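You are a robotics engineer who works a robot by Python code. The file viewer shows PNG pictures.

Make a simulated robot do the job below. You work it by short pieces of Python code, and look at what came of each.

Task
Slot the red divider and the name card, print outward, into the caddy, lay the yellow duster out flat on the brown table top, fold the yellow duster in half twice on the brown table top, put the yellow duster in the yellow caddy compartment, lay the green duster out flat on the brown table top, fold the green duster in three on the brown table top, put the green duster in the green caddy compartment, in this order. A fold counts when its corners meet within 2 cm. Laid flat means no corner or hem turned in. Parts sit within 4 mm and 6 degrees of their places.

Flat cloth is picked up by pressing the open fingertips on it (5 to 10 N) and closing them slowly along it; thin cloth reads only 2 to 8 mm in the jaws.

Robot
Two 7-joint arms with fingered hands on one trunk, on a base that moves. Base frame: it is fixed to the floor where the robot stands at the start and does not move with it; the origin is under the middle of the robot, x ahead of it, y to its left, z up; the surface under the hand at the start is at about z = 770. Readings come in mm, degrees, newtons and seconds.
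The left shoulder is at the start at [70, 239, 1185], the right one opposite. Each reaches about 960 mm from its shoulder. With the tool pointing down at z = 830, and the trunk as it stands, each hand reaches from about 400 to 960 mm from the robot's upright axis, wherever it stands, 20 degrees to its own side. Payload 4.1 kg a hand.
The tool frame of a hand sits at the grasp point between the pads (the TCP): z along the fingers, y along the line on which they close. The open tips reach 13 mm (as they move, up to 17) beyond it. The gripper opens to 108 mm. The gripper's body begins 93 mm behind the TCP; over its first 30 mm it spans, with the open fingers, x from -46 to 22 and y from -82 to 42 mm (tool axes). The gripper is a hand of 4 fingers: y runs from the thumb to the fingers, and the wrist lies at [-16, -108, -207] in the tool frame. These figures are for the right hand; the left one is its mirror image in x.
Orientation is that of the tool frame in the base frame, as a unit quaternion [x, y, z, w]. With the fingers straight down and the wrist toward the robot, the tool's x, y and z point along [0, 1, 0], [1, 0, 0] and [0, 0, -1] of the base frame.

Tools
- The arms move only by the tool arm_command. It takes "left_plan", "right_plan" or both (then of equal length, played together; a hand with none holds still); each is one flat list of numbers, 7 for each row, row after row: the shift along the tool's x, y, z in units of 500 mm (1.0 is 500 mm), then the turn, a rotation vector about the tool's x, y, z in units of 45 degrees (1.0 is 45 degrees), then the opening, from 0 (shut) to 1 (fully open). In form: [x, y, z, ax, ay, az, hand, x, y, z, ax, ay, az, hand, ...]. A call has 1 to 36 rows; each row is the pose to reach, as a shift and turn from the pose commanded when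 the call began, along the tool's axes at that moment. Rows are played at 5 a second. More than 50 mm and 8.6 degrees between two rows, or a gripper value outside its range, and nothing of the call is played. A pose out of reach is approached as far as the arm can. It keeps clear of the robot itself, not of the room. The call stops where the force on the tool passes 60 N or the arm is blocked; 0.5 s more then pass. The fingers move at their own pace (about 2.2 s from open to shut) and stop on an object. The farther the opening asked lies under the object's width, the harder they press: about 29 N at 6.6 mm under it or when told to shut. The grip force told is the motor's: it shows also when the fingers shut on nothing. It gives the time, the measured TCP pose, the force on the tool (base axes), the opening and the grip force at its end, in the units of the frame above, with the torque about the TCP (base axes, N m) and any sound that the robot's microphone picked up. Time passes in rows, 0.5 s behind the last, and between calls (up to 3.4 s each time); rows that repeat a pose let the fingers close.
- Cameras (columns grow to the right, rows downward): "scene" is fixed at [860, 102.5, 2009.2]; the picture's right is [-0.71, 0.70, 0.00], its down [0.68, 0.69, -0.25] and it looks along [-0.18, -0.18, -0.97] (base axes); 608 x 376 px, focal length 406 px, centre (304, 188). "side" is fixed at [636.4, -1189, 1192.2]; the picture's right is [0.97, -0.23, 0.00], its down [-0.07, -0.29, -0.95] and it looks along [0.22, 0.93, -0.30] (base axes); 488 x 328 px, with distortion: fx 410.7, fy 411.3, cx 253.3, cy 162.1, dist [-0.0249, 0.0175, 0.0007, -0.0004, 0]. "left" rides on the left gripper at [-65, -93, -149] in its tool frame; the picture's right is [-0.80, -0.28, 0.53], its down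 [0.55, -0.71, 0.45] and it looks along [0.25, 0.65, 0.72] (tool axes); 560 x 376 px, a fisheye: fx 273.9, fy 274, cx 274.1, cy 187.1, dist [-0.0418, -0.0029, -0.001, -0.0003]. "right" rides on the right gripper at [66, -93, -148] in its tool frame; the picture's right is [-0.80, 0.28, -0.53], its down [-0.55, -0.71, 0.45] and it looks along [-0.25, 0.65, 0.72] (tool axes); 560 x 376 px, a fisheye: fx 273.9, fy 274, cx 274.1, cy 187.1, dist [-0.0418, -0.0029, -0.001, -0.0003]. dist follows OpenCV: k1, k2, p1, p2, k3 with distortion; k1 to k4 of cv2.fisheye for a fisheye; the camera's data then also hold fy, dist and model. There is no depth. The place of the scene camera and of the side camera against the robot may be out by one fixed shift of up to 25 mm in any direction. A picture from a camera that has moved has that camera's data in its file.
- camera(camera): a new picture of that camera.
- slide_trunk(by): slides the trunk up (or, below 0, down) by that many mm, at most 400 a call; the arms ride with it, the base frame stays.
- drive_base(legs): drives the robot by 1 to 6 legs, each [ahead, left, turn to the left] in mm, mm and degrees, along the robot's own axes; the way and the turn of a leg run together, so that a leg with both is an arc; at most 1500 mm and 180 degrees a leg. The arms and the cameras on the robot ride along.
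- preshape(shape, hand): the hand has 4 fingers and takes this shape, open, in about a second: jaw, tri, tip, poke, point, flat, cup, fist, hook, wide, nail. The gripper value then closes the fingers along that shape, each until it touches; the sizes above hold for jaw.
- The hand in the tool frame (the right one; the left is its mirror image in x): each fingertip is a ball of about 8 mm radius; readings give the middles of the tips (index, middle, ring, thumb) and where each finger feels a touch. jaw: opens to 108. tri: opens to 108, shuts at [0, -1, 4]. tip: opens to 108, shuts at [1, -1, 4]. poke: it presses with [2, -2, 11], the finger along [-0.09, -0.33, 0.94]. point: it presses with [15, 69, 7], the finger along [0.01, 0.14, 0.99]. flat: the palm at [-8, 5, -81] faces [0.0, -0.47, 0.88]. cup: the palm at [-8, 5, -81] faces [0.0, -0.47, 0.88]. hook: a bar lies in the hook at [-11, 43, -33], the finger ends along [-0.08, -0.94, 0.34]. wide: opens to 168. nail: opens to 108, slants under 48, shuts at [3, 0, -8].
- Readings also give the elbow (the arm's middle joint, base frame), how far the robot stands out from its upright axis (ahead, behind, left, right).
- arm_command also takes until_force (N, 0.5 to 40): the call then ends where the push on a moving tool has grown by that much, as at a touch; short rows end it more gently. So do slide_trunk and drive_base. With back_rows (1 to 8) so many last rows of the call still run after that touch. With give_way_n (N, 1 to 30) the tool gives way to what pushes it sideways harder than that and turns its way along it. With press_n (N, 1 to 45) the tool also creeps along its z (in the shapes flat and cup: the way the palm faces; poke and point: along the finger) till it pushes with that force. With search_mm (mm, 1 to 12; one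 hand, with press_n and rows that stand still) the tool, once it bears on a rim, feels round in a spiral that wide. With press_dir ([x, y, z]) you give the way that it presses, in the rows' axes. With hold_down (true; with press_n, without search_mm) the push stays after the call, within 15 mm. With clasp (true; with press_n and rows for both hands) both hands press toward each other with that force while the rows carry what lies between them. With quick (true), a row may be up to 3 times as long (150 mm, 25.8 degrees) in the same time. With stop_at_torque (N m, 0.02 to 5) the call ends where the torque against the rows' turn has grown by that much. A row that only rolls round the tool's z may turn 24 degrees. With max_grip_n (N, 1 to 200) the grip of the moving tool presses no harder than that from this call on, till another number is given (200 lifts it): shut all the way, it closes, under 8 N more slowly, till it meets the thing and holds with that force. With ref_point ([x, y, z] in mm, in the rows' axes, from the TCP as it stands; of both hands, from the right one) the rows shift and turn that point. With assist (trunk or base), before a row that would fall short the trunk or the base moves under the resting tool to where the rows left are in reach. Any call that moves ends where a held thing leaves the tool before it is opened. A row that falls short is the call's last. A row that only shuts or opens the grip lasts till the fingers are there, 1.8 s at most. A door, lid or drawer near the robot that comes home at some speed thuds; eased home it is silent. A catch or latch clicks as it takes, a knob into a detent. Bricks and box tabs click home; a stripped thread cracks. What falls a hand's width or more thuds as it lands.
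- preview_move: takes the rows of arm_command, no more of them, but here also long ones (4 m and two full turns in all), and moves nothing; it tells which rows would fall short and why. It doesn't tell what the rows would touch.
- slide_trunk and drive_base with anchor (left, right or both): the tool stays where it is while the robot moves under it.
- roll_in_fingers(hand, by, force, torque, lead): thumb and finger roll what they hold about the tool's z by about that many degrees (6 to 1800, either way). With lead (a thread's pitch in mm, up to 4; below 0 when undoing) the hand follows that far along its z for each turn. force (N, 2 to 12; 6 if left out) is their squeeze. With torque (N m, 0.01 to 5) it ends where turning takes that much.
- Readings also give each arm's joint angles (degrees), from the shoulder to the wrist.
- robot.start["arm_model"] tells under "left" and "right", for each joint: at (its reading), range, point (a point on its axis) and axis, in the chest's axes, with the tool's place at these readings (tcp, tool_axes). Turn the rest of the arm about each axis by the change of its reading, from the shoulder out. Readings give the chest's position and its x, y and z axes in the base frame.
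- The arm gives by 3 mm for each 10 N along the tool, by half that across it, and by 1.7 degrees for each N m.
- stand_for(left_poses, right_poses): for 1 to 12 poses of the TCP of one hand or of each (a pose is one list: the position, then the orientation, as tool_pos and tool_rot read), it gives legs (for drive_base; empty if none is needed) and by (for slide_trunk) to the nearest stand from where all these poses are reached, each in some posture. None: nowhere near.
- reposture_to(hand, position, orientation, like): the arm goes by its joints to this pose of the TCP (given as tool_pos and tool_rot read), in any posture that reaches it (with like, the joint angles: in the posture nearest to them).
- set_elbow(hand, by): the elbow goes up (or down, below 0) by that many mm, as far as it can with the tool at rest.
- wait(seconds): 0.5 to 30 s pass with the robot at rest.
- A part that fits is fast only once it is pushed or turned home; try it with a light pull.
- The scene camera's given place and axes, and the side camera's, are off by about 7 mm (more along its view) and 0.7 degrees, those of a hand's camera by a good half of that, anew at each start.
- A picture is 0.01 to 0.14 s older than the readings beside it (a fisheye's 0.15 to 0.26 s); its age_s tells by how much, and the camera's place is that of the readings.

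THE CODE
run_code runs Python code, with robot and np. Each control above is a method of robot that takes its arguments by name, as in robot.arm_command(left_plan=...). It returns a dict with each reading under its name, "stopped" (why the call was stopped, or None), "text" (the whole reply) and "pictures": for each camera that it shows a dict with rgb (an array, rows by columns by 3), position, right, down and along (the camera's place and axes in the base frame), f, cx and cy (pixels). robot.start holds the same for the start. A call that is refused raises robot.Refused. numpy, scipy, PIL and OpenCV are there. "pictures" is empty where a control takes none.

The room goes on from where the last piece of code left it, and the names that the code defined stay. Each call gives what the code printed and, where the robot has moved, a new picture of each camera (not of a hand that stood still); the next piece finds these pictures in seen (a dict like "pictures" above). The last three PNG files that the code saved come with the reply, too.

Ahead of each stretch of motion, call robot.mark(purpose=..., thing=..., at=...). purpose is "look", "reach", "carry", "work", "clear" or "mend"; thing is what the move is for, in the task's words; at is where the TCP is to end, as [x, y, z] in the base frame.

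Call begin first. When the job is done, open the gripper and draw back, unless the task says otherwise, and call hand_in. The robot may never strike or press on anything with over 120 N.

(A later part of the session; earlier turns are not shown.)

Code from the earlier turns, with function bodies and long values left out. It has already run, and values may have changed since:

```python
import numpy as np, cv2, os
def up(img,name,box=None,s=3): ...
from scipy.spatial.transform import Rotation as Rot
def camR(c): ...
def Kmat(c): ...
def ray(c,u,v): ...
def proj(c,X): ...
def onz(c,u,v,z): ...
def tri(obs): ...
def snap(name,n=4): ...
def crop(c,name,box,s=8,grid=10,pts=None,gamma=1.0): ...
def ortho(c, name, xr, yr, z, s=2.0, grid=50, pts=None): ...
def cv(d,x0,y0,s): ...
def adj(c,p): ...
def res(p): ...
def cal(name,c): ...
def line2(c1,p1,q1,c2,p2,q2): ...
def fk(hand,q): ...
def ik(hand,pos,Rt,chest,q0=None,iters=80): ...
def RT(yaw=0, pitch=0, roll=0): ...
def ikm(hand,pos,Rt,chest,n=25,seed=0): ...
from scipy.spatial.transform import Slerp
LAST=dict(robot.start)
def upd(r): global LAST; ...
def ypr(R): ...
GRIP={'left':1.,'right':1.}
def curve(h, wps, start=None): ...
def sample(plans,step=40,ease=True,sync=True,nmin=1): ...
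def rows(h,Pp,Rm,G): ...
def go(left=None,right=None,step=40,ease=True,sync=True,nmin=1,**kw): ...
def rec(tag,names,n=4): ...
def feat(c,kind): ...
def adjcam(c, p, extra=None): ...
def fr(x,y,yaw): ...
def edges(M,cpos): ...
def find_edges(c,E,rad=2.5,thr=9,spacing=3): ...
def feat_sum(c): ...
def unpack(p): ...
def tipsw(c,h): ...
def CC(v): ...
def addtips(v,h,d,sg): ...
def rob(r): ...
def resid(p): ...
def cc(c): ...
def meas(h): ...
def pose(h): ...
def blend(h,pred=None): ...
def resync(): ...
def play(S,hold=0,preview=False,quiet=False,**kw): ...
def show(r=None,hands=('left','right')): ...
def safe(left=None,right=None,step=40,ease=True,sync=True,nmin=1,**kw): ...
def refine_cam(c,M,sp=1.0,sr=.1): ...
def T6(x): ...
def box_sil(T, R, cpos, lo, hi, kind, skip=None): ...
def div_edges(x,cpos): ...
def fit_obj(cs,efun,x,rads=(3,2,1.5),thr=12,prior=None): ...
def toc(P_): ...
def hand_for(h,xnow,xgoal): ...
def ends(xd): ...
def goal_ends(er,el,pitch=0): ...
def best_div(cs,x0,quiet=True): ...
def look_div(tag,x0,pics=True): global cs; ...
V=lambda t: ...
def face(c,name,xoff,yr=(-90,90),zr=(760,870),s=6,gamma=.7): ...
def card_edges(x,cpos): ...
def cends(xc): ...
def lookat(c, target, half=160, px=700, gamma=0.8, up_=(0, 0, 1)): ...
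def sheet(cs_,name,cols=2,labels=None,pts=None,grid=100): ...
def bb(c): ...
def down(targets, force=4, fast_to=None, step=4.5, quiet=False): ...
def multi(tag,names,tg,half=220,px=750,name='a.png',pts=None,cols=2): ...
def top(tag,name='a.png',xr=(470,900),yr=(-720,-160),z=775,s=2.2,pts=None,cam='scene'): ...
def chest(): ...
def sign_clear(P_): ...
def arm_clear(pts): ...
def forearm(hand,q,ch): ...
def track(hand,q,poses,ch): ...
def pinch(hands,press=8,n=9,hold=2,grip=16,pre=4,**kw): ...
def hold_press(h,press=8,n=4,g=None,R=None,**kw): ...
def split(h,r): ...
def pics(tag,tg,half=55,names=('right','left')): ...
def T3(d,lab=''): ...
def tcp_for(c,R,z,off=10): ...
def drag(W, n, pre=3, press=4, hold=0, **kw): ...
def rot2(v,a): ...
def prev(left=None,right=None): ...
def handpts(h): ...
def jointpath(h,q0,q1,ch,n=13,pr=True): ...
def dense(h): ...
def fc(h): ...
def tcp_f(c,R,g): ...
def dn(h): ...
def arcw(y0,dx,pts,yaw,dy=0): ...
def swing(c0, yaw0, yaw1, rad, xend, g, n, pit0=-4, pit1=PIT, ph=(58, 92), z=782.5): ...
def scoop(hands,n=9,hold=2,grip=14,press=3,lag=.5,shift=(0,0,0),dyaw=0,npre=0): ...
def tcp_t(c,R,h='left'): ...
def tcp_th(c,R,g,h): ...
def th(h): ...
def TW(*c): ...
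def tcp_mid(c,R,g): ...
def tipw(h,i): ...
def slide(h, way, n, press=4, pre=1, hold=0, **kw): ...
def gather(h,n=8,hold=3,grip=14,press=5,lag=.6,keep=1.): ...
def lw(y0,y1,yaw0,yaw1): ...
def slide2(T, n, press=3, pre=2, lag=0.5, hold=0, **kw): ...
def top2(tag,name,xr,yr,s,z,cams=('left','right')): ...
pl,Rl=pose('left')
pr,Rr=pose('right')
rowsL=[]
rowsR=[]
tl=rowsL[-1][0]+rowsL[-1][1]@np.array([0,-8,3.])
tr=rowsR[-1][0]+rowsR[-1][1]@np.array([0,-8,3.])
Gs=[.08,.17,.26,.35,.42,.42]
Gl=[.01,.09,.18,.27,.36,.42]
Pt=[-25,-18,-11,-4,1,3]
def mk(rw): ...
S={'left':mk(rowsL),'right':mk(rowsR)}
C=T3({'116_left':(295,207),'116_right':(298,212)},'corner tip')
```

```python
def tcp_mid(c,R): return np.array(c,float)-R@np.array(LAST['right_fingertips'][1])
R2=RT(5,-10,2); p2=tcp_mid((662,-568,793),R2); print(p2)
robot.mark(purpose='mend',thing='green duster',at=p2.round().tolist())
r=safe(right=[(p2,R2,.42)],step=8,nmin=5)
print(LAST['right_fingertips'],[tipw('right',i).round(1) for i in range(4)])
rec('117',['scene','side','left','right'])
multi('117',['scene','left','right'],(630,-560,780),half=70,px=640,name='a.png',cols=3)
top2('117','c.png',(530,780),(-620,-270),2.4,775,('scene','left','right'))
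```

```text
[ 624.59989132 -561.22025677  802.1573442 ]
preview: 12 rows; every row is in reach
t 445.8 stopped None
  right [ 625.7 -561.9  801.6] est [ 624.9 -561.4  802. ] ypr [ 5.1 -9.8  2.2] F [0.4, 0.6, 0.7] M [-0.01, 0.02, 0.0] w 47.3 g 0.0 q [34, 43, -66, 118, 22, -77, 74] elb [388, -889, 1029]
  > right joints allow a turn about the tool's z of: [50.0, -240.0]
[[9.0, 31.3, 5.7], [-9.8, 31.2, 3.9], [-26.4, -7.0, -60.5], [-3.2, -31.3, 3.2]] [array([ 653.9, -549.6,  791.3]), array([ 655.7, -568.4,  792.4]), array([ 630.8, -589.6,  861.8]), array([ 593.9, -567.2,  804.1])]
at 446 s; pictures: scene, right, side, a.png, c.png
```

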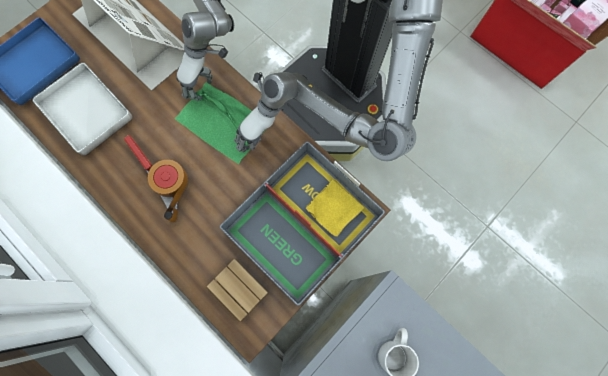

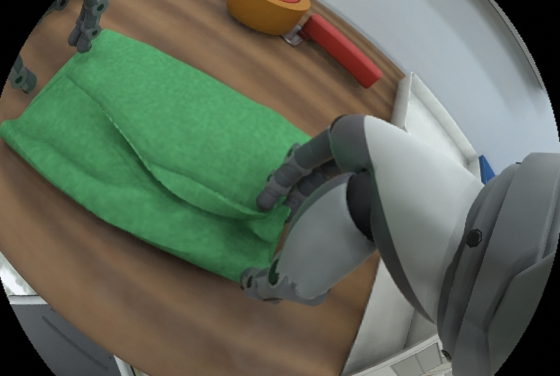

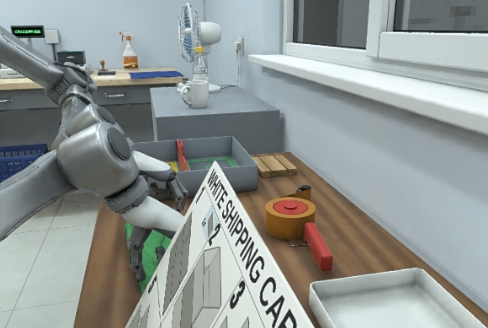

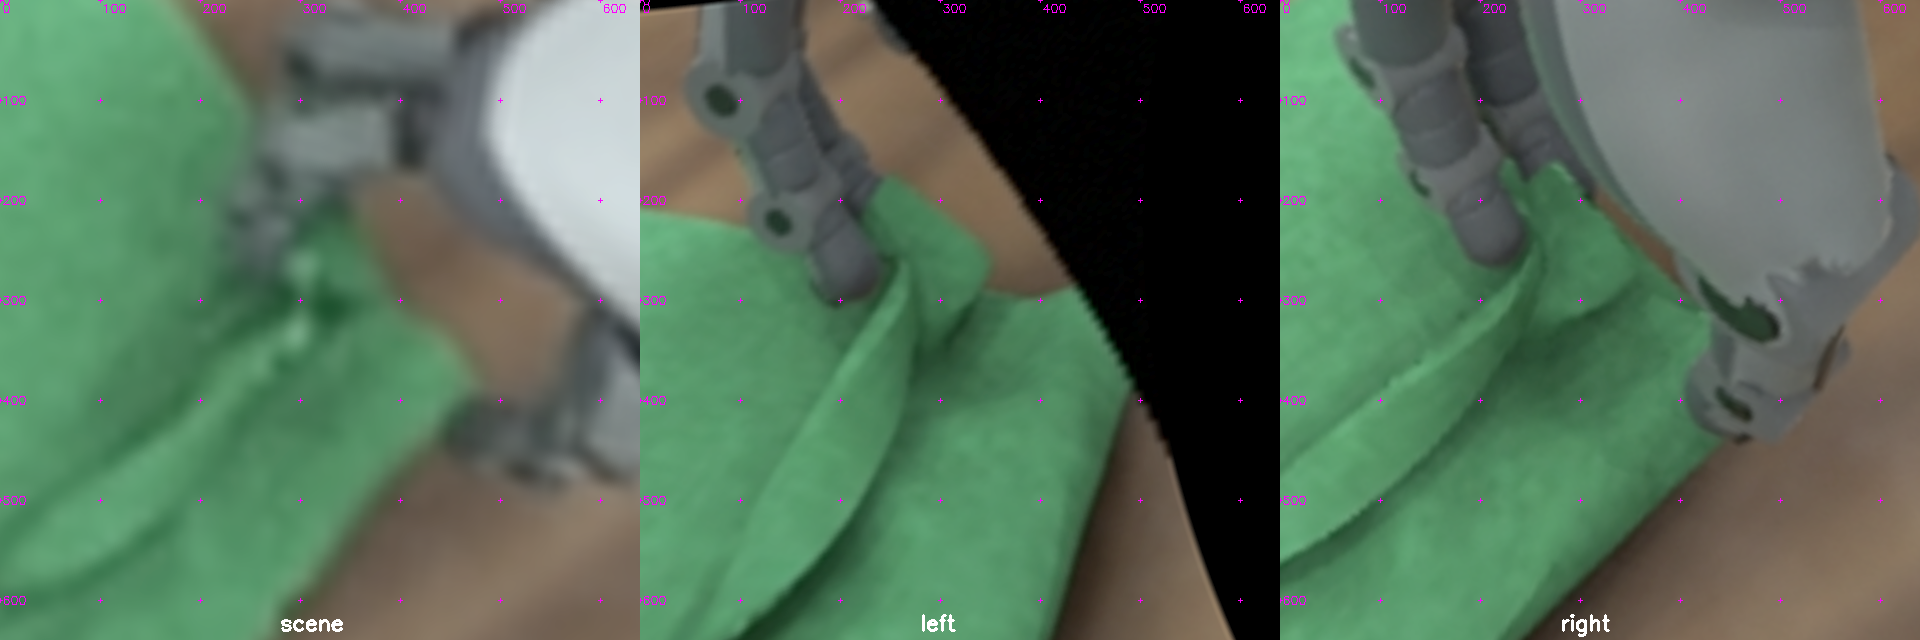

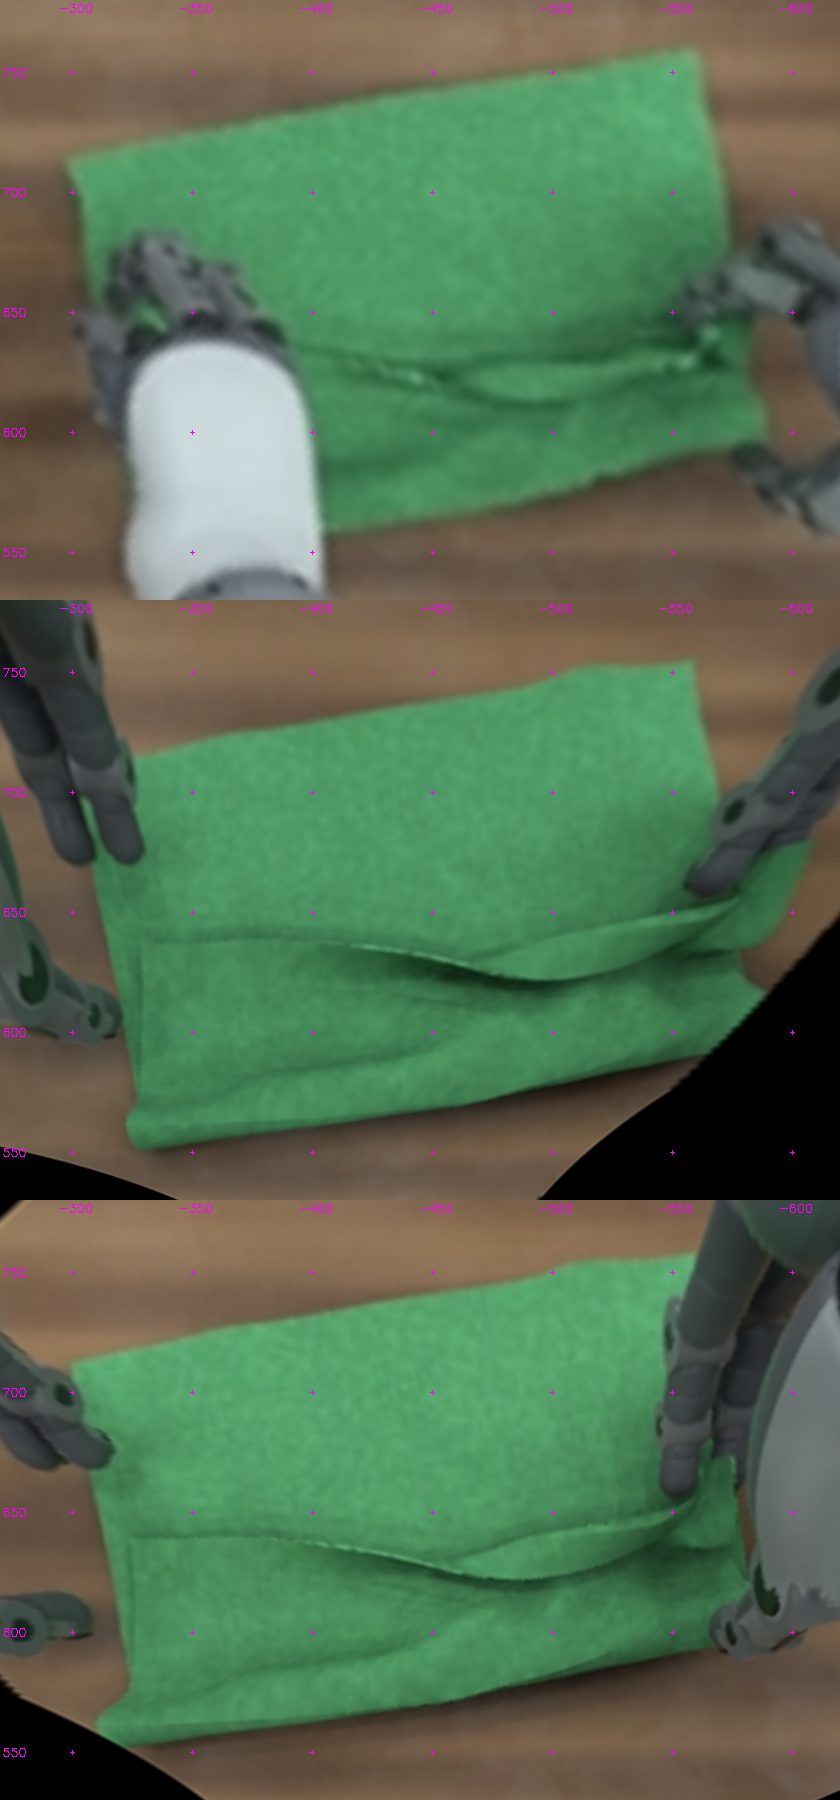

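```python
R1=RT(3,13,0); g=.42
def tcp_tip(h,i,c,R): return np.array(c,float)-R@np.array(LAST[h+'_fingertips'][i])
p1=tcp_tip('left',3,(624,-337,792),R1); p2=tcp_tip('left',3,(624,-337,775),R1)
robot.mark(purpose='mend',thing='green duster',at=p2.round().tolist())
r=safe(left=[(p1,R1,g)],step=15,nmin=3,quiet=True)
r=down({'left':(p2,R1,g)},force=2.5,quiet=True); print(r['stopped'],th('left'))
r=hold_press('left',press=6,n=3,press_dir=dn('left'),hold_down=True); print(th('left'))
R2=RT(6,-10,3)
pa=tcp_tip('right',1,(670,-573,791),R2); pb=tcp_tip('right',1,(673.5,-592,791),R2)
robot.mark(purpose='mend',thing='green duster',at=pb.round().tolist())
p0,Rs=pose('right')
Pp=np.array([p0+(pa-p0)*a for a in(.25,.5,.75,1)]+[pa+(pb-pa)*a for a in(.2,.4,.6,.8,1)])
Rm=Slerp([0,1],Rot.from_matrix([Rs,R2]))(np.minimum(1,np.arange(1,10)/4)).as_matrix()
r=play({'right':(Pp,Rm,np.full(9,g))},until_force=4); show(r,('left',))
rec('118',['scene','side','left','right'])
multi('118',['scene','left','right'],(650,-570,780),half=70,px=640,name='a.png',cols=3)
top2('118','c.png',(530,780),(-620,-270),2.4,775,('scene','left','right'))
```

```text
preview: 5 rows; every row is in reach
stopped in row 4 (left hand): the force on the tool changed by as much as was asked; the commanded pose now lies on the row's line, as far along as the tool got [ 625.42741563 -338.04797845  781.48482137]
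left stop None z 790.9 pitch 13.0 F tool [ 0.5  0.1 -4.6] M [215.  97.  74.] centre of push y -47.0 finger share -0.29 w 46.2 g 0.1 tips [[-9.4, 29.7, 4.3], [10.0, 29.5, 4.0], [2.7, -29.6, 2.9]] None
[ 625.01046607 -337.20683954  781.41896599]
t 452.1 stopped None
  right [ 643.2 -584.7  800.1] est [ 642.9 -585.3  800.6] ypr [ 5.7 -9.9  2.9] F [-0.2, -0.7, 0.3] M [0.03, -0.02, 0.0] w 44.6 g 0.0 q [34, 46, -65, 116, 25, -73, 71] elb [384, -902, 1043]
  > right joints allow a turn about the tool's z of: [100.0, -230.0]
t 452.1 stopped None
  left [ 653.7 -338.5  791.2] est [ 653.4 -338.5  791. ] ypr [ 2.9 13.   0. ] F [0.4, -0.2, 5.6] M [0.06, 0.21, 0.0] w 45.5 g 0.2 q [38, 37, -84, 110, -10, -80, 99] elb [412, -8, 1021]
  > right joints allow a turn about the tool's z of: [100.0, -230.0]
at 452 s; pictures: scene, right, left, side, a.png, c.png
```

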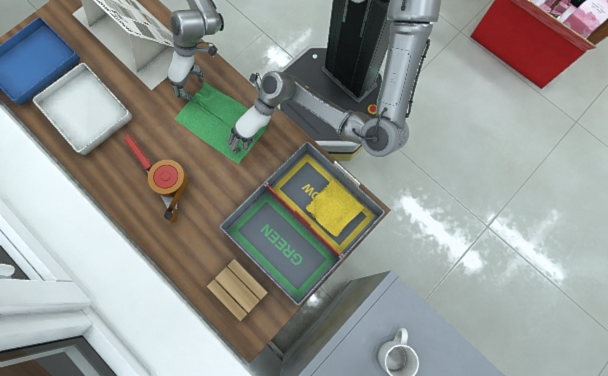

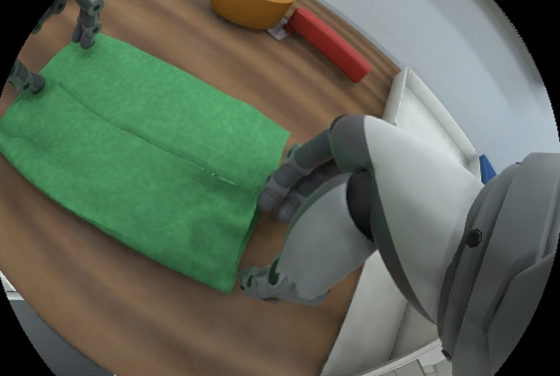

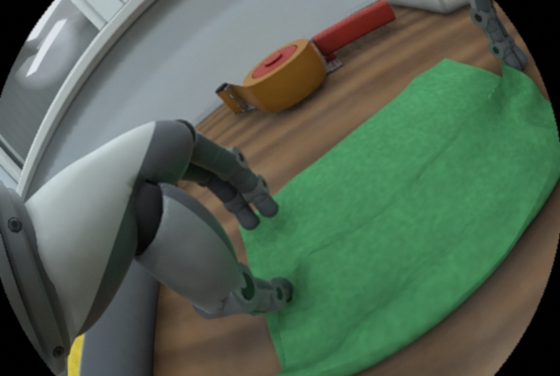

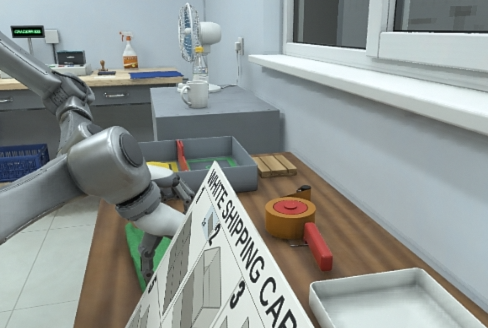

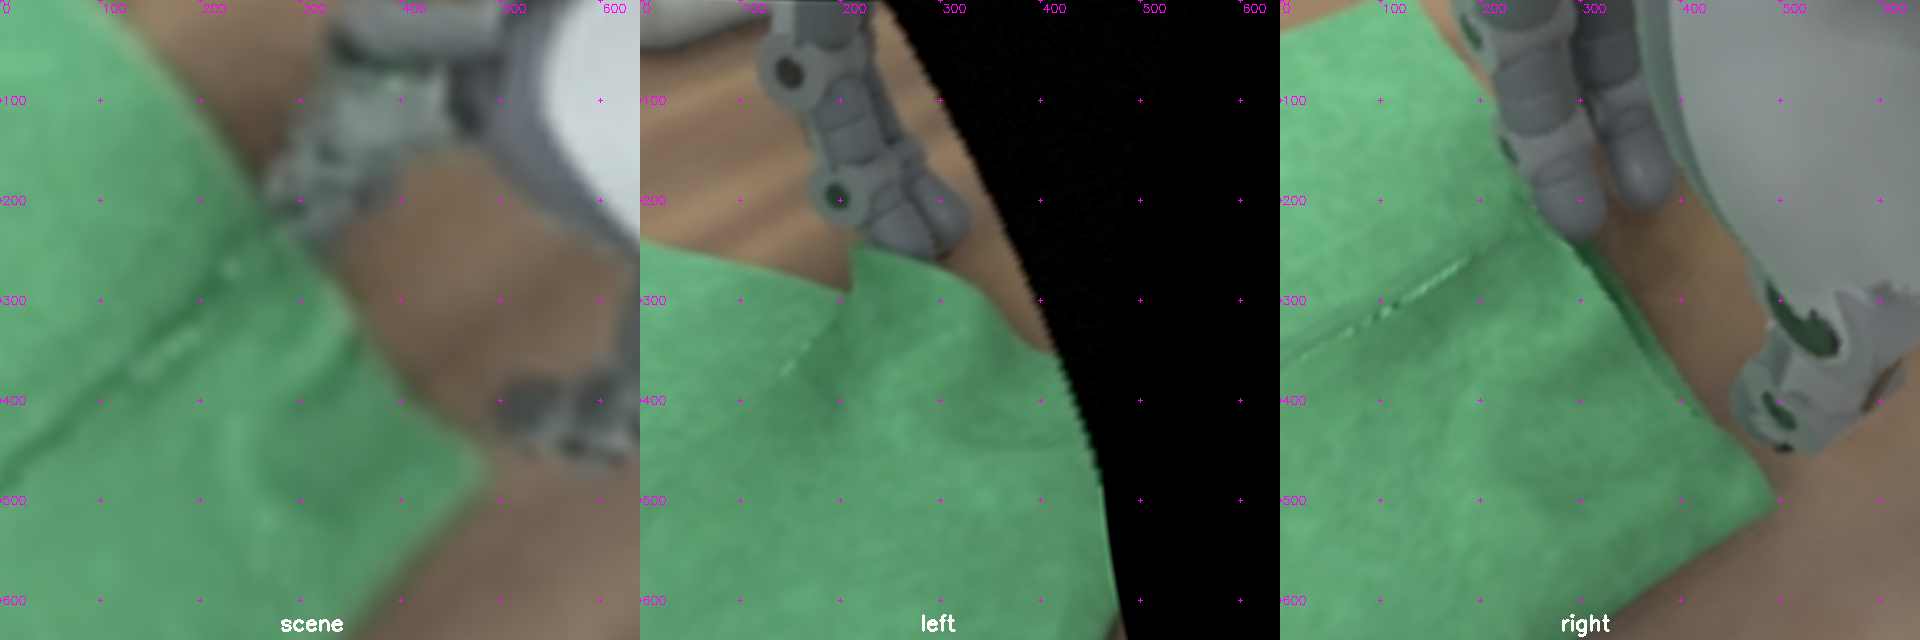

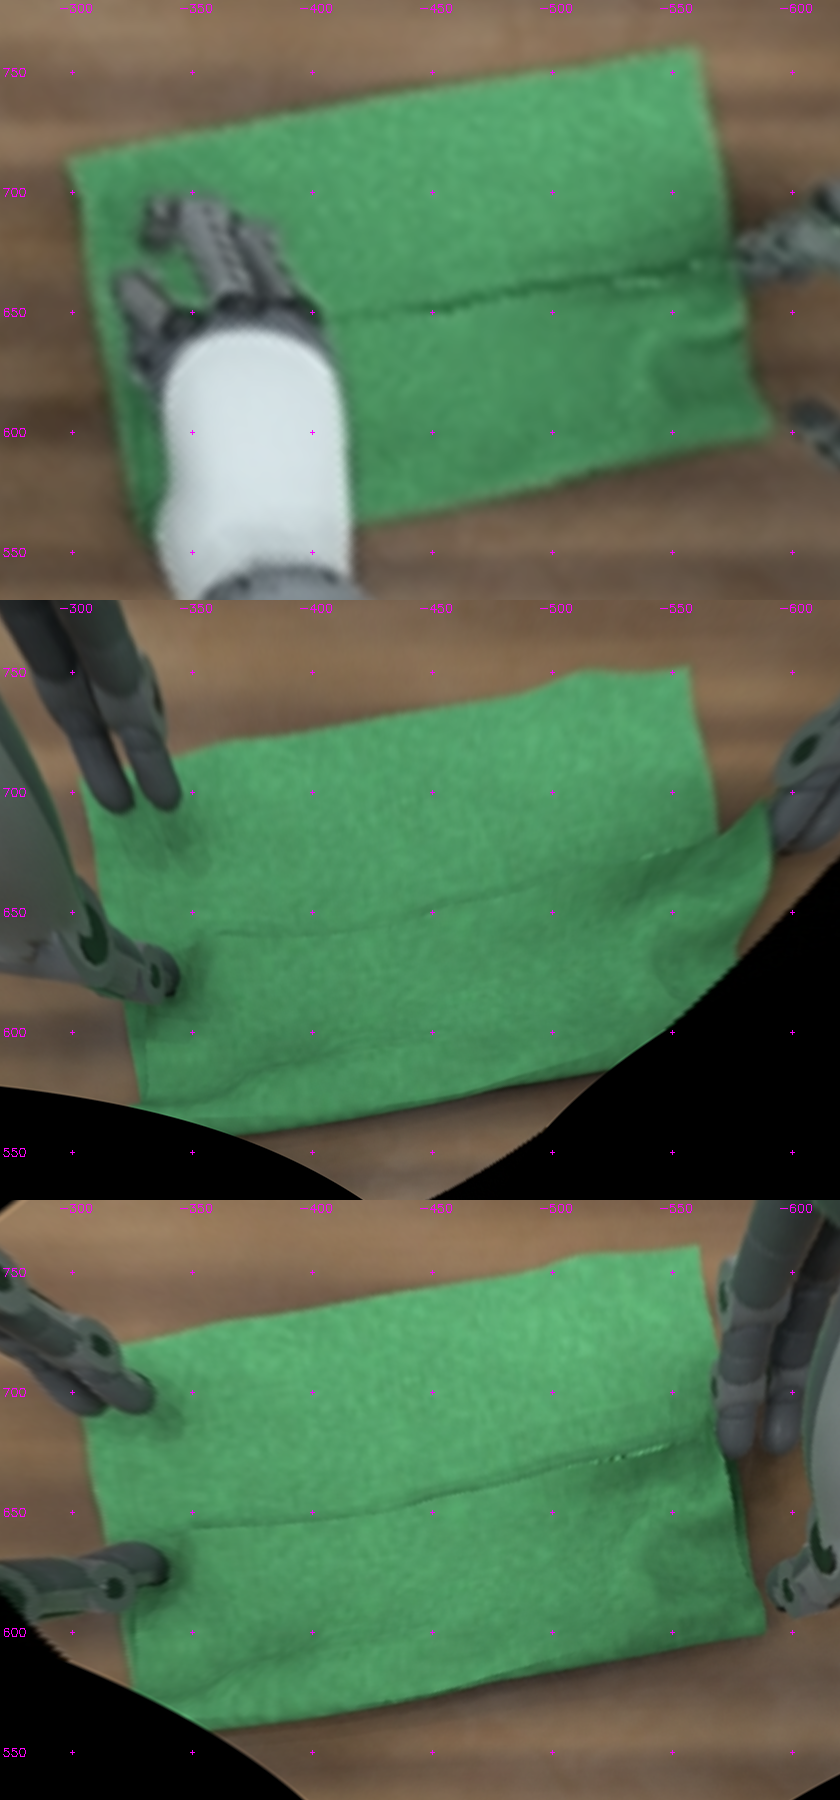

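```python
gS=.56; RS=RT(9.8,-6)
cl=np.array([588.4,-346,803.]); cr=np.array([625.6,-557.8,803.])
pl=tcp_f(cl,RS,gS); pr=tcp_f(cr,RS,gS); print(pl,pr)
robot.mark(purpose='reach',thing='green duster',at=((pl+pr)/2).round().tolist())
l0,Rl0=pose('left'); p0,R0_=pose('right')
r=safe(left=[(l0+[-1,0,16],Rl0,.42),((612,-345,824),RT(6,4),.48),(pl+[6,0,8],RT(9,-5),gS),(pl,RS,gS)],
       right=[(p0+[0,-2,14],R0_,.42),((622,-580,825),RT(8,-8,2),.48),(pr+[5,-2,8],RT(9.5,-6),gS),(pr,RS,gS)],step=20)
print(fc('left'),th('left'),fc('right'),th('right'))
rec('119',['scene','side','left','right'])
multi('119',['scene','side','left','right'],(620,-450,780),half=180,px=700,name='a.png')
top2('119','c.png',(530,780),(-620,-270),2.4,774,('scene','left','right'))
```

```text
[ 551.33644058 -352.40198835  810.97525602] [ 588.53644058 -564.20198835  810.97525602]
preview: 8 rows; every row is in reach
t 454.1 stopped None
  left [ 552.  -351.9  809.2] est [ 551.5 -352.3  810.4] ypr [ 9.8 -5.9 -0.1] F [-0.5, -0.5, -0.5] M [0.01, 0.0, -0.05] w 59.5 g 0.0 q [36, 35, -79, 125, 10, -99, 100] elb [402, -17, 1006]
  right [ 585.9 -565.4  812.6] est [ 587.7 -564.6  811.5] ypr [ 9.7 -6.   0. ] F [0.1, 0.0, 0.2] M [0.02, -0.02, 0.0] w 59.5 g 0.0 q [31, 46, -69, 125, 14, -79, 73] elb [365, -906, 1028]
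  > left joints allow a turn about the tool's z of: [110.0, -20.0]
  > right joints allow a turn about the tool's z of: [50.0, -260.0]
[ 588.85636962 -346.20651646  802.76004946] [ 513.62344241 -354.64554952  811.78553475] [ 624.45019975 -558.19593122  803.32025668] [ 551.63778063 -575.84607645  812.49121603]
at 454 s; pictures: scene, right, left, side, a.png, c.png
```

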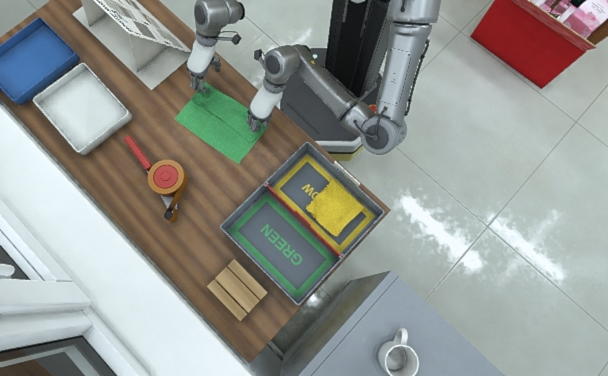

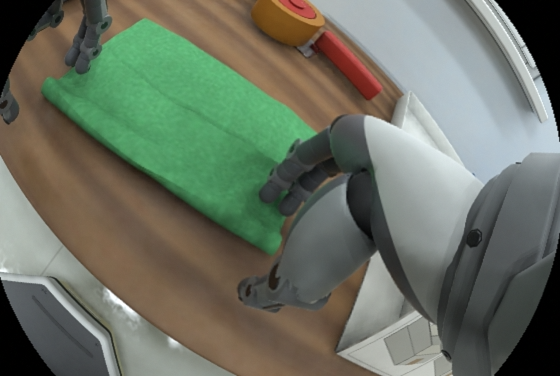

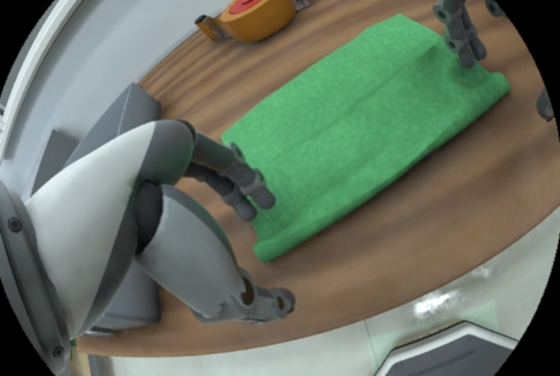

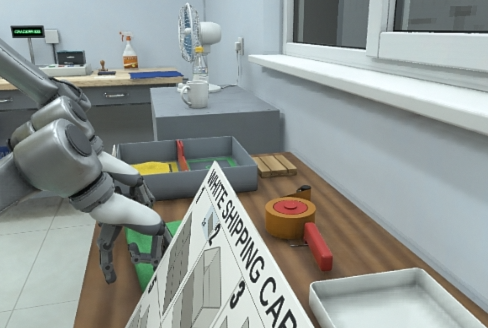

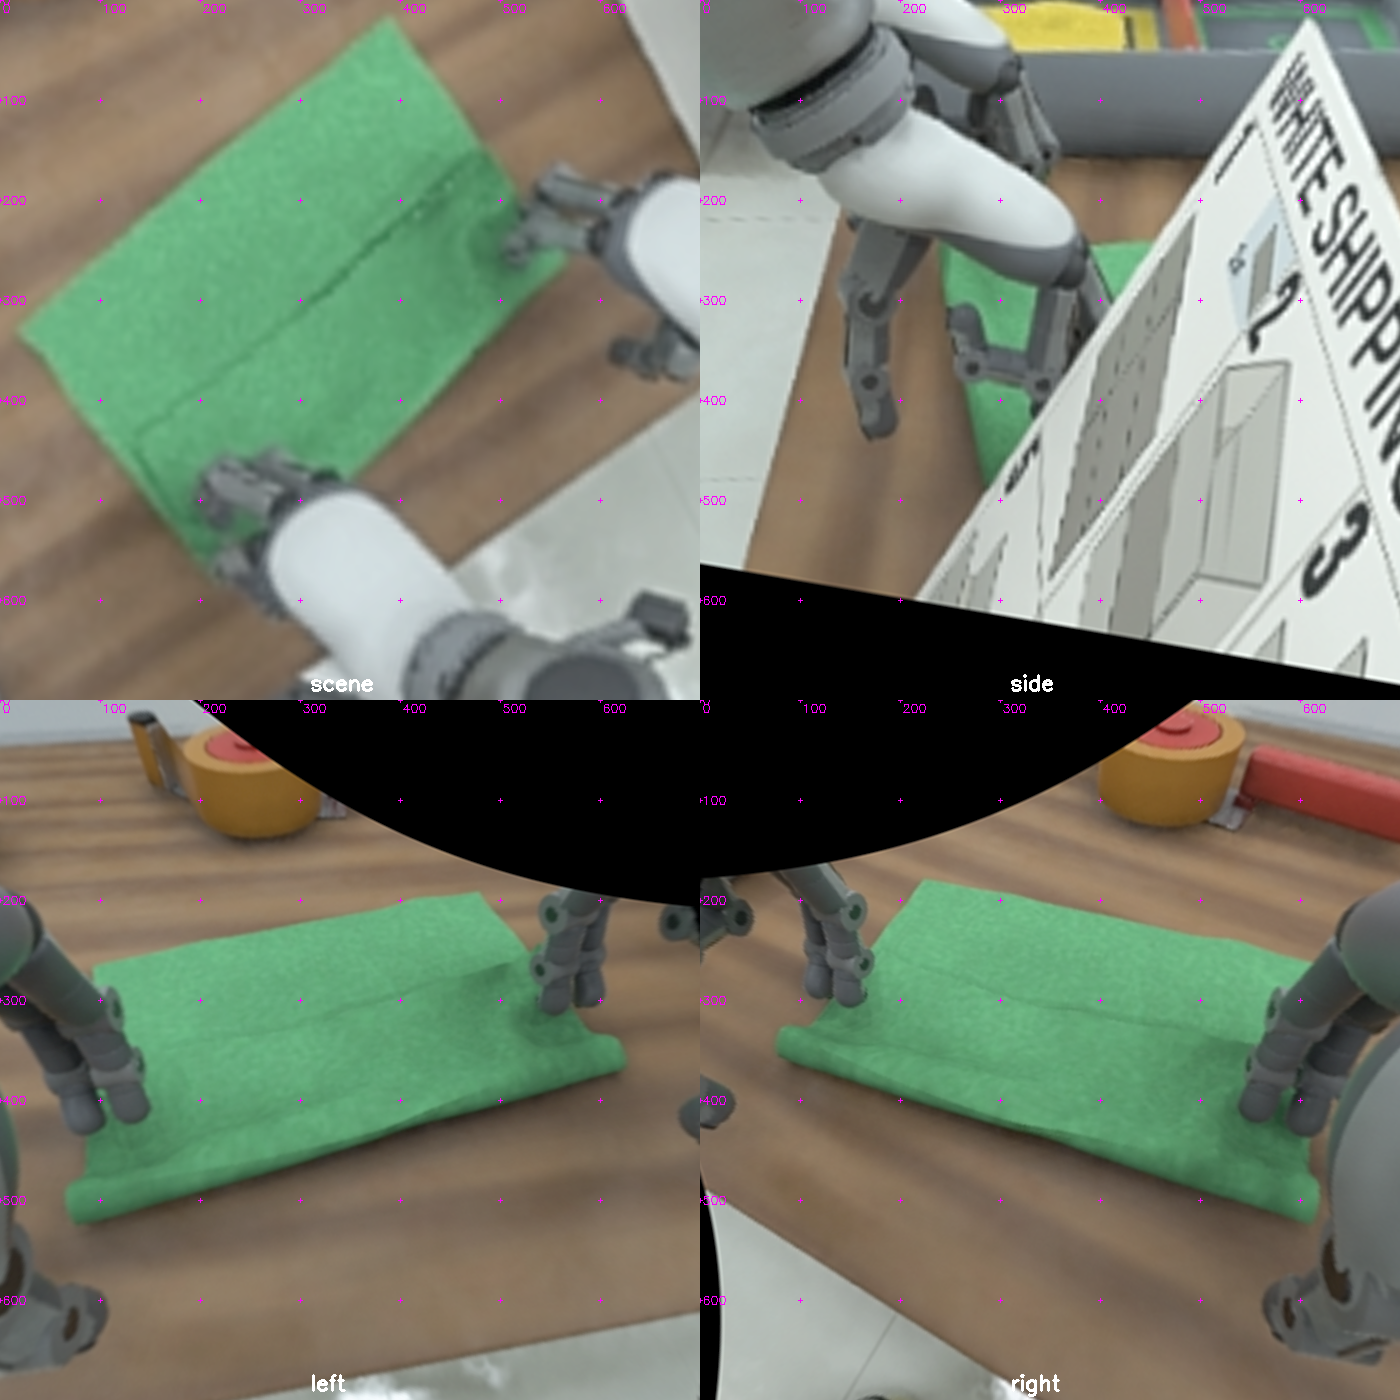

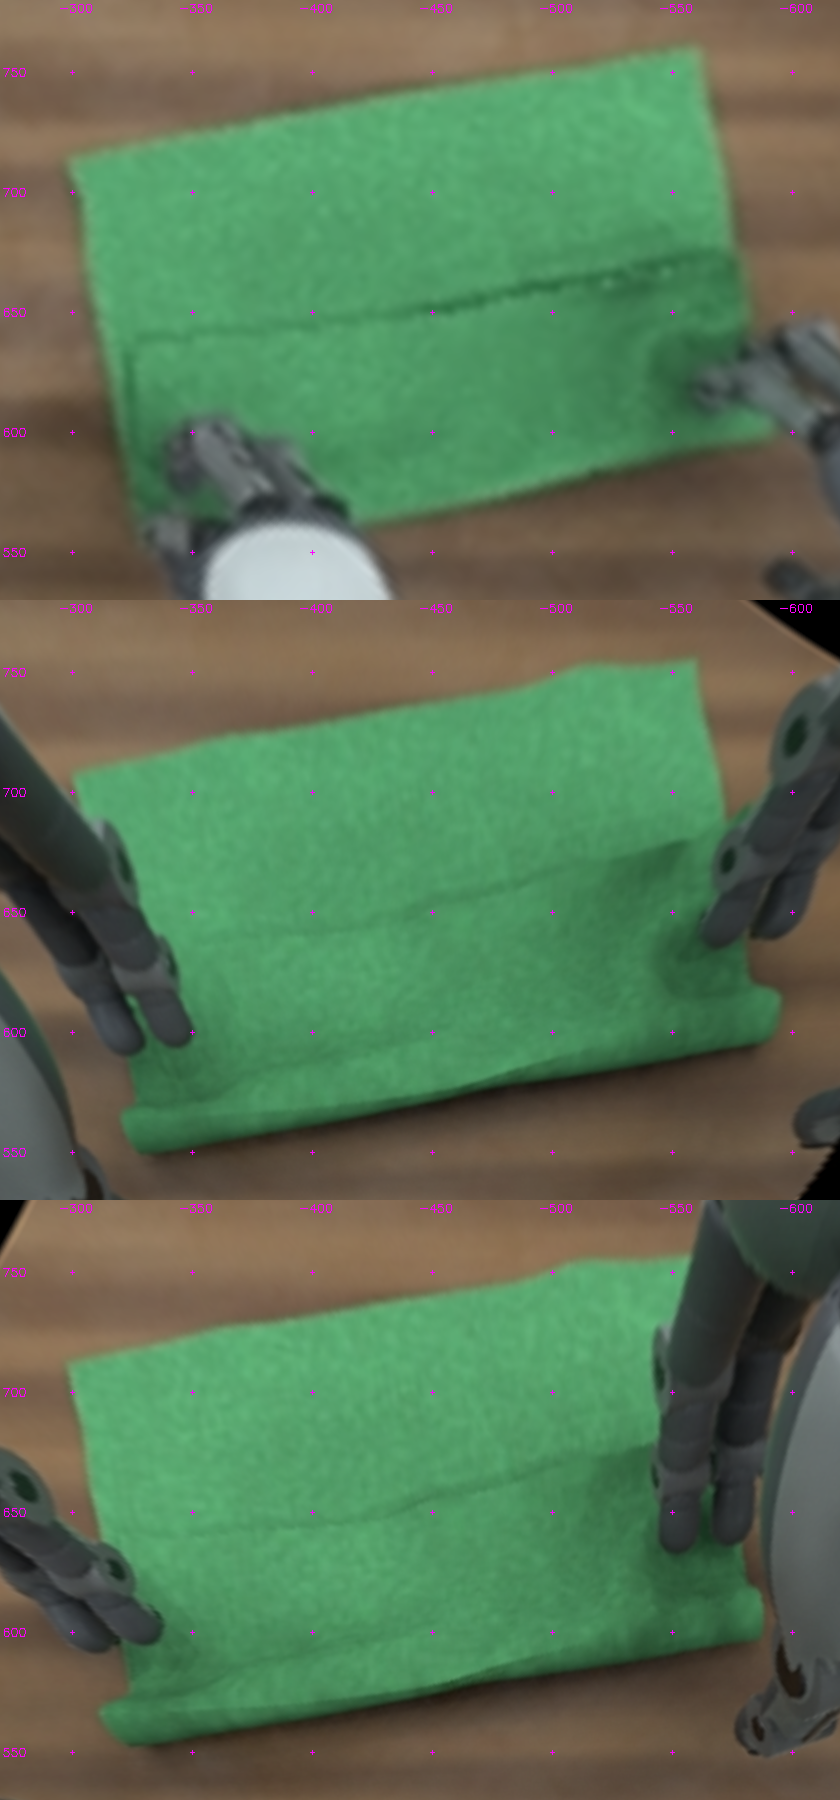

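```python
r=down({'left':(tcp_f((588.4,-346,776),RS,gS),RS,gS),'right':(tcp_f((626.5,-557.5,776),RS,gS),RS,gS)},force=2.5,quiet=True)
print(r['stopped'],fc('left'),fc('right'))
def slide3(T,n,press=3,pre=2,ramp=.5,pmid=None,**kw):
    S={}
    for h,(xy,yw,pt) in T.items():
        p0,Rs=pose(h); g=GRIP[h]; f=p0+Rs@np.array([0,g*54+8,4.]); y0=ypr(Rs); off=(fc(h)-f)*[1,1,0]
        k=np.clip(np.arange(1-pre,n+1)/n,0,1); s=np.interp(k,[0,.08,.4,.92,1],[0,.06,ramp,.97,1]); u=np.clip((k-.4)/.6,0,1); u=.7*u+.3*u*u*(3-2*u)
        Rm=np.array([RT(y0[0]+(yw-y0[0])*a,y0[1]+(pt-y0[1])*b,y0[2]*(1-a)) for a,b in zip(s,u)])
        tgt=np.r_[xy,f[2]]-off
        Pp=np.array([tcp_f(f+(tgt-f)*a,R_,g) for a,R_ in zip(s,Rm)]); S[h]=(Pp,Rm,np.full(len(Pp),g))
        print(h,'thumb x,z',[(p+R_@[0,-(g*54+8),3])[[0,2]].round().tolist() for p,R_ in zip(Pp,Rm)][pre+2:pre+9])
    d=(RT(0,pmid).T@np.array([0,0,-1.])).round(4).tolist()
    if play(S,preview=True):
        r=play(S,press_n=press,press_dir=d,**kw)
        for h in T: print(h,'fingers',fc(h).round(1),'thumb',th(h).round(1))
        return r
robot.mark(purpose='work',thing='green duster',at=[457,-449,758])
r=slide3({'left':((488.8,-341.5),1.4,38),'right':((493.8,-556),1.4,38)},n=13,ramp=.52,pmid=22)
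rec('120',['scene','side','left','right'])
multi('120',['scene','side','left','right'],(520,-450,775),half=170,px=700,name='a.png')
top('120','b.png',xr=(440,700),yr=(-620,-280),s=3,z=773)
```

```text
stopped in row 7 (left hand): the force on the tool changed by as much as was asked; the commanded pose now lies on the row's line, as far along as the tool got [ 589.19231309 -346.25614361  780.96449096] [ 626.41266454 -556.99214694  782.14869631]
left thumb x,z [[487.0, 789.0], [475.0, 789.0], [464.0, 789.0], [456.0, 785.0], [449.0, 777.0], [443.0, 769.0], [438.0, 761.0]]
right thumb x,z [[515.0, 791.0], [500.0, 791.0], [485.0, 791.0], [475.0, 787.0], [466.0, 779.0], [458.0, 771.0], [450.0, 763.0]]
preview: 15 rows; every row is in reach
t 459.5 stopped None
  left [ 454.2 -341.9  758.5] est [ 454.2 -341.9  758.5] ypr [ 1.4 38.2 -0.1] F [-0.1, -0.8, -0.4] M [0.0, -0.02, 0.01] w 60.6 g 0.0 q [20, 33, -104, 106, -60, -99, 114] elb [292, -13, 942]
  right [ 460.8 -556.8  758.6] est [ 460.8 -556.8  758.6] ypr [ 1.9 38.2 -0.1] F [0.5, -0.1, -0.2] M [-0.02, -0.03, -0.02] w 60.1 g 0.0 q [1, 40, -80, 107, -73, -74, 109] elb [171, -888, 945]
  > left joints allow a turn about the tool's z of: [230.0, -70.0]
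  > right joints allow a turn about the tool's z of: [60.0, -290.0]
left fingers [ 486.7 -341.3  779.2] thumb [ 426.1 -338.5  733.2]
right fingers [ 493.2 -555.7  778.8] thumb [ 433.4 -562.7  733.2]
at 460 s; pictures: scene, right, left, side, a.png, b.png
```

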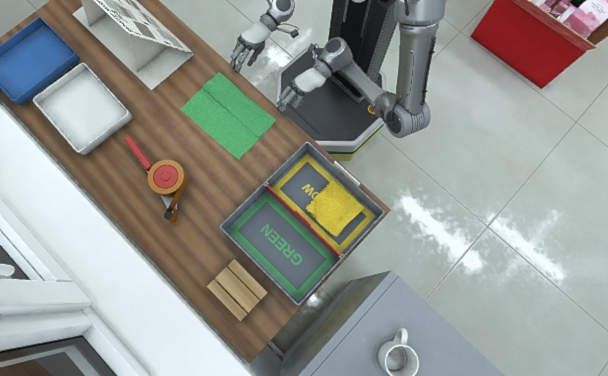

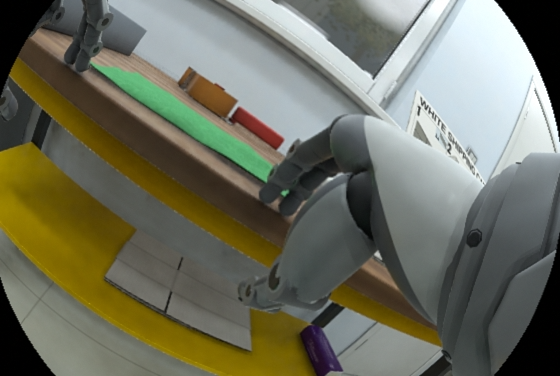

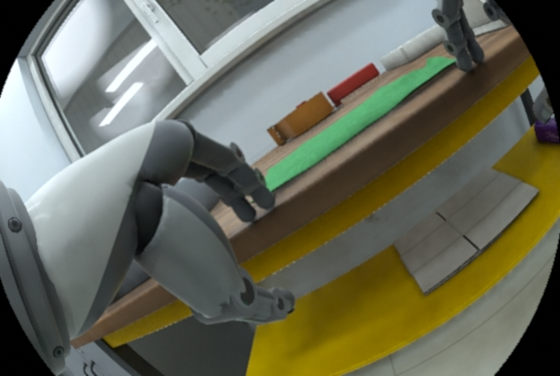

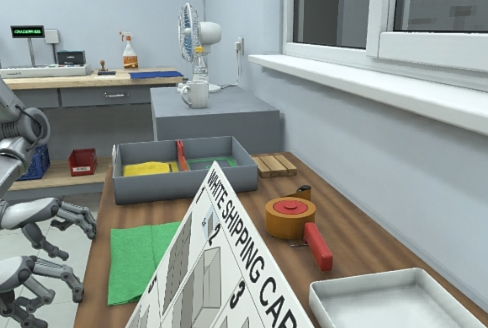

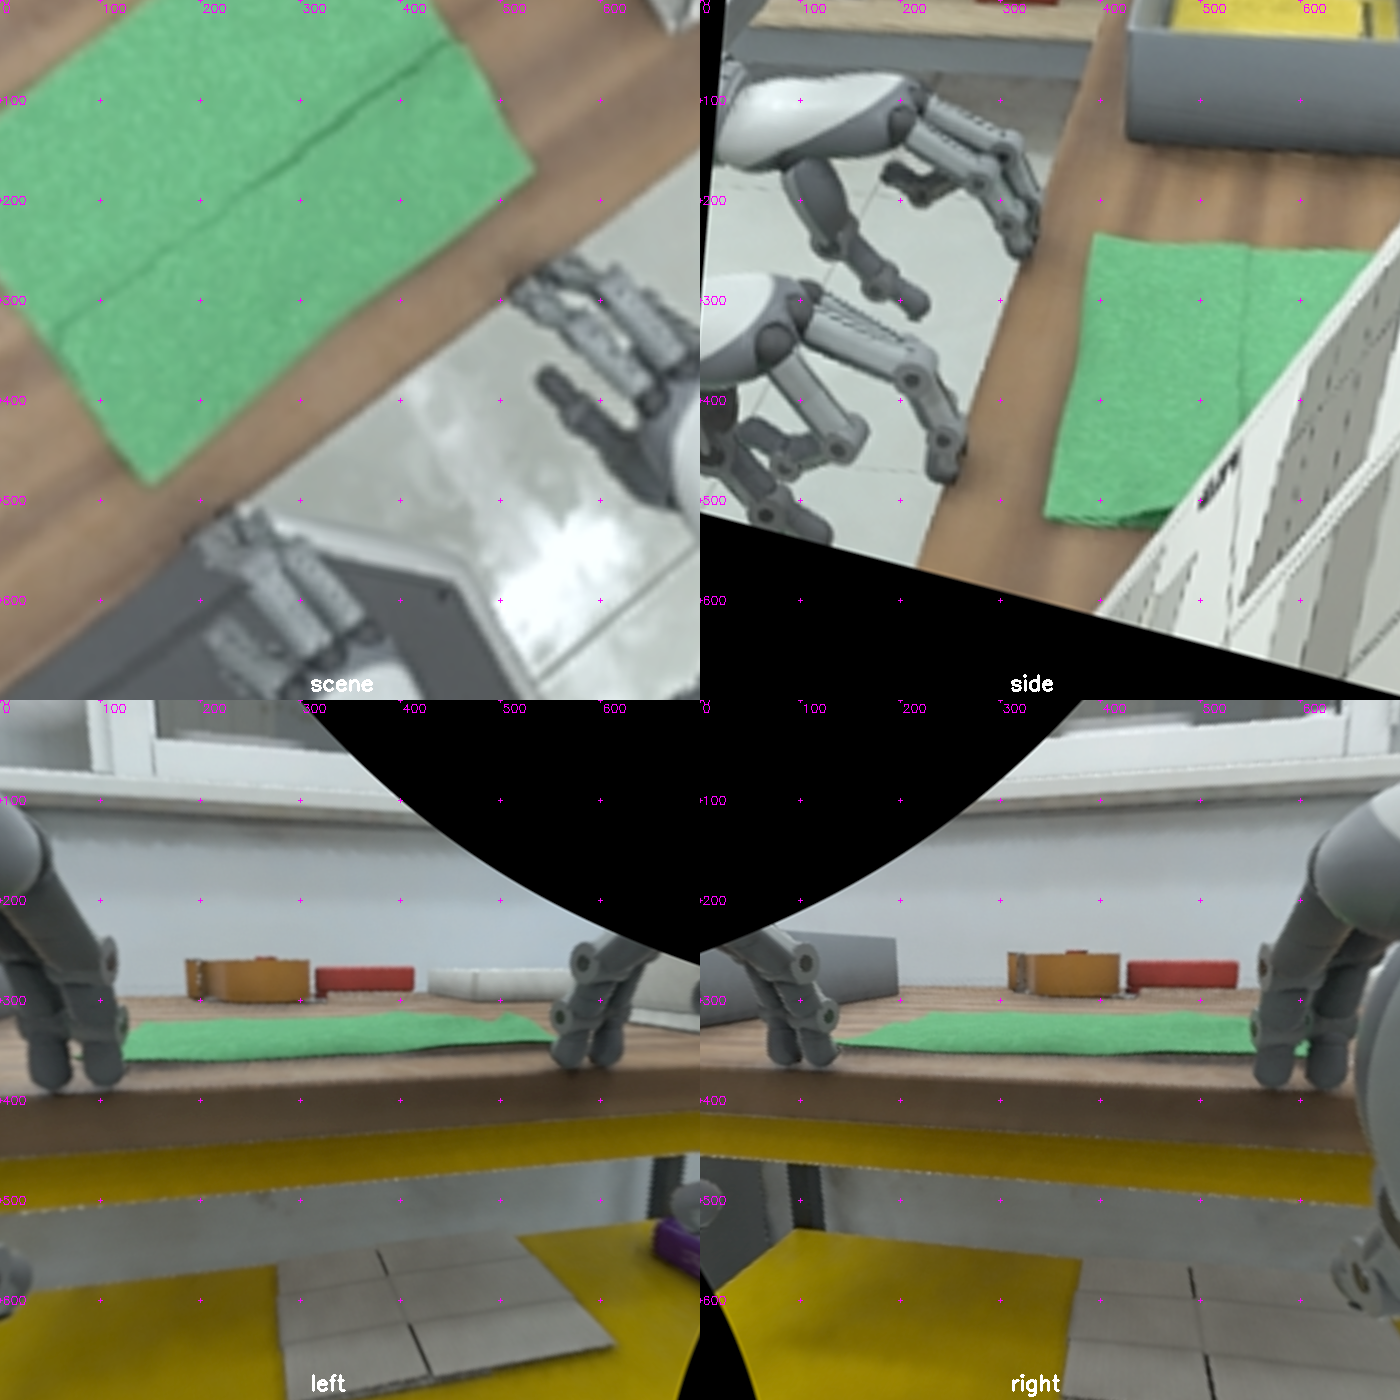

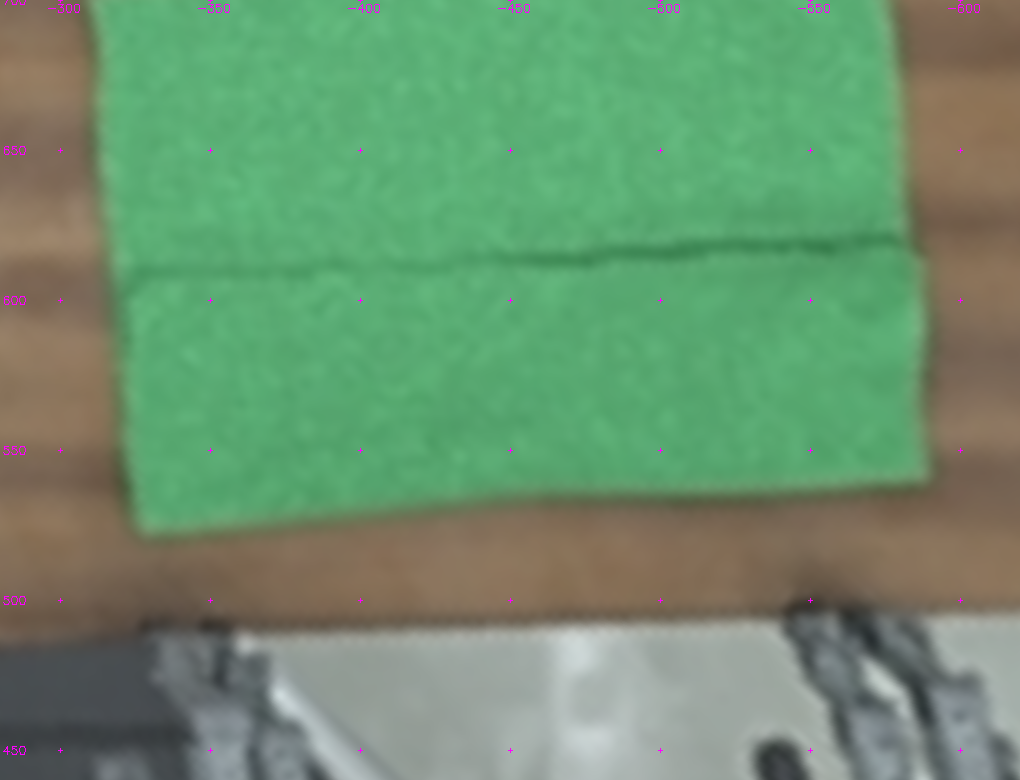

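```python
top('120','b.png',xr=(470,760),yr=(-620,-280),s=3.4,z=773)
multi('120',['side'],(580,-585,778),half=70,px=800,name='a.png',cols=1)
print(LAST['text'])
```

```text
t: 459.5
left_tool_pos: [454.2, -341.9, 758.5]
left_tool_rot: [0.66, 0.676, 0.233, 0.229]
left_contact_force: [-0.1, -0.8, -0.4]
left_moment: [0.0, -0.02, 0.01]
left_width: 60.6
left_grip_force: 0.0
left_shape: tri
left_fingertips: [[-9.8, 38.3, 3.6], [9.5, 38.4, 3.9], [26.8, -7.3, -59.8], [4.1, -37.7, 2.6]]
left_joint angles: [19.5, 33.1, -104.1, 106.3, -59.6, -98.6, 113.9]
left_elbow: [291.5, -13.0, 942.3]
right_tool_pos: [460.8, -556.8, 758.6]
right_tool_rot: [0.657, 0.679, 0.235, 0.228]
right_contact_force: [0.5, -0.1, -0.2]
right_moment: [-0.02, -0.03, -0.02]
right_width: 60.1
right_grip_force: 0.0
right_shape: tri
right_fingertips: [[9.7, 38.0, 4.6], [-9.6, 37.8, 3.8], [-26.4, -7.0, -60.5], [-5.0, -37.4, 2.9]]
right_joint angles: [0.7, 39.9, -80.0, 107.4, -72.9, -73.6, 108.8]
right_elbow: [170.7, -888.1, 945.1]
left joints allow a turn about the tool's z of: [230.0, -70.0]
right joints allow a turn about the tool's z of: [60.0, -290.0]
trunk travel left (down, up): [-766.0, 174.0]
robot x, y, heading: [93.8, -426.3, 0.0]
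stands out: [414.0, 289.0, 491.0, 533.0]
chest position: [95.8, -428.2, 1258.1]
chest axes: [[1.0, -0.0014, -0.0015], [0.0014, 1.0, 0.0002], [0.0015, -0.0002, 1.0]]
at 460 s; pictures: b.png, a.png
```

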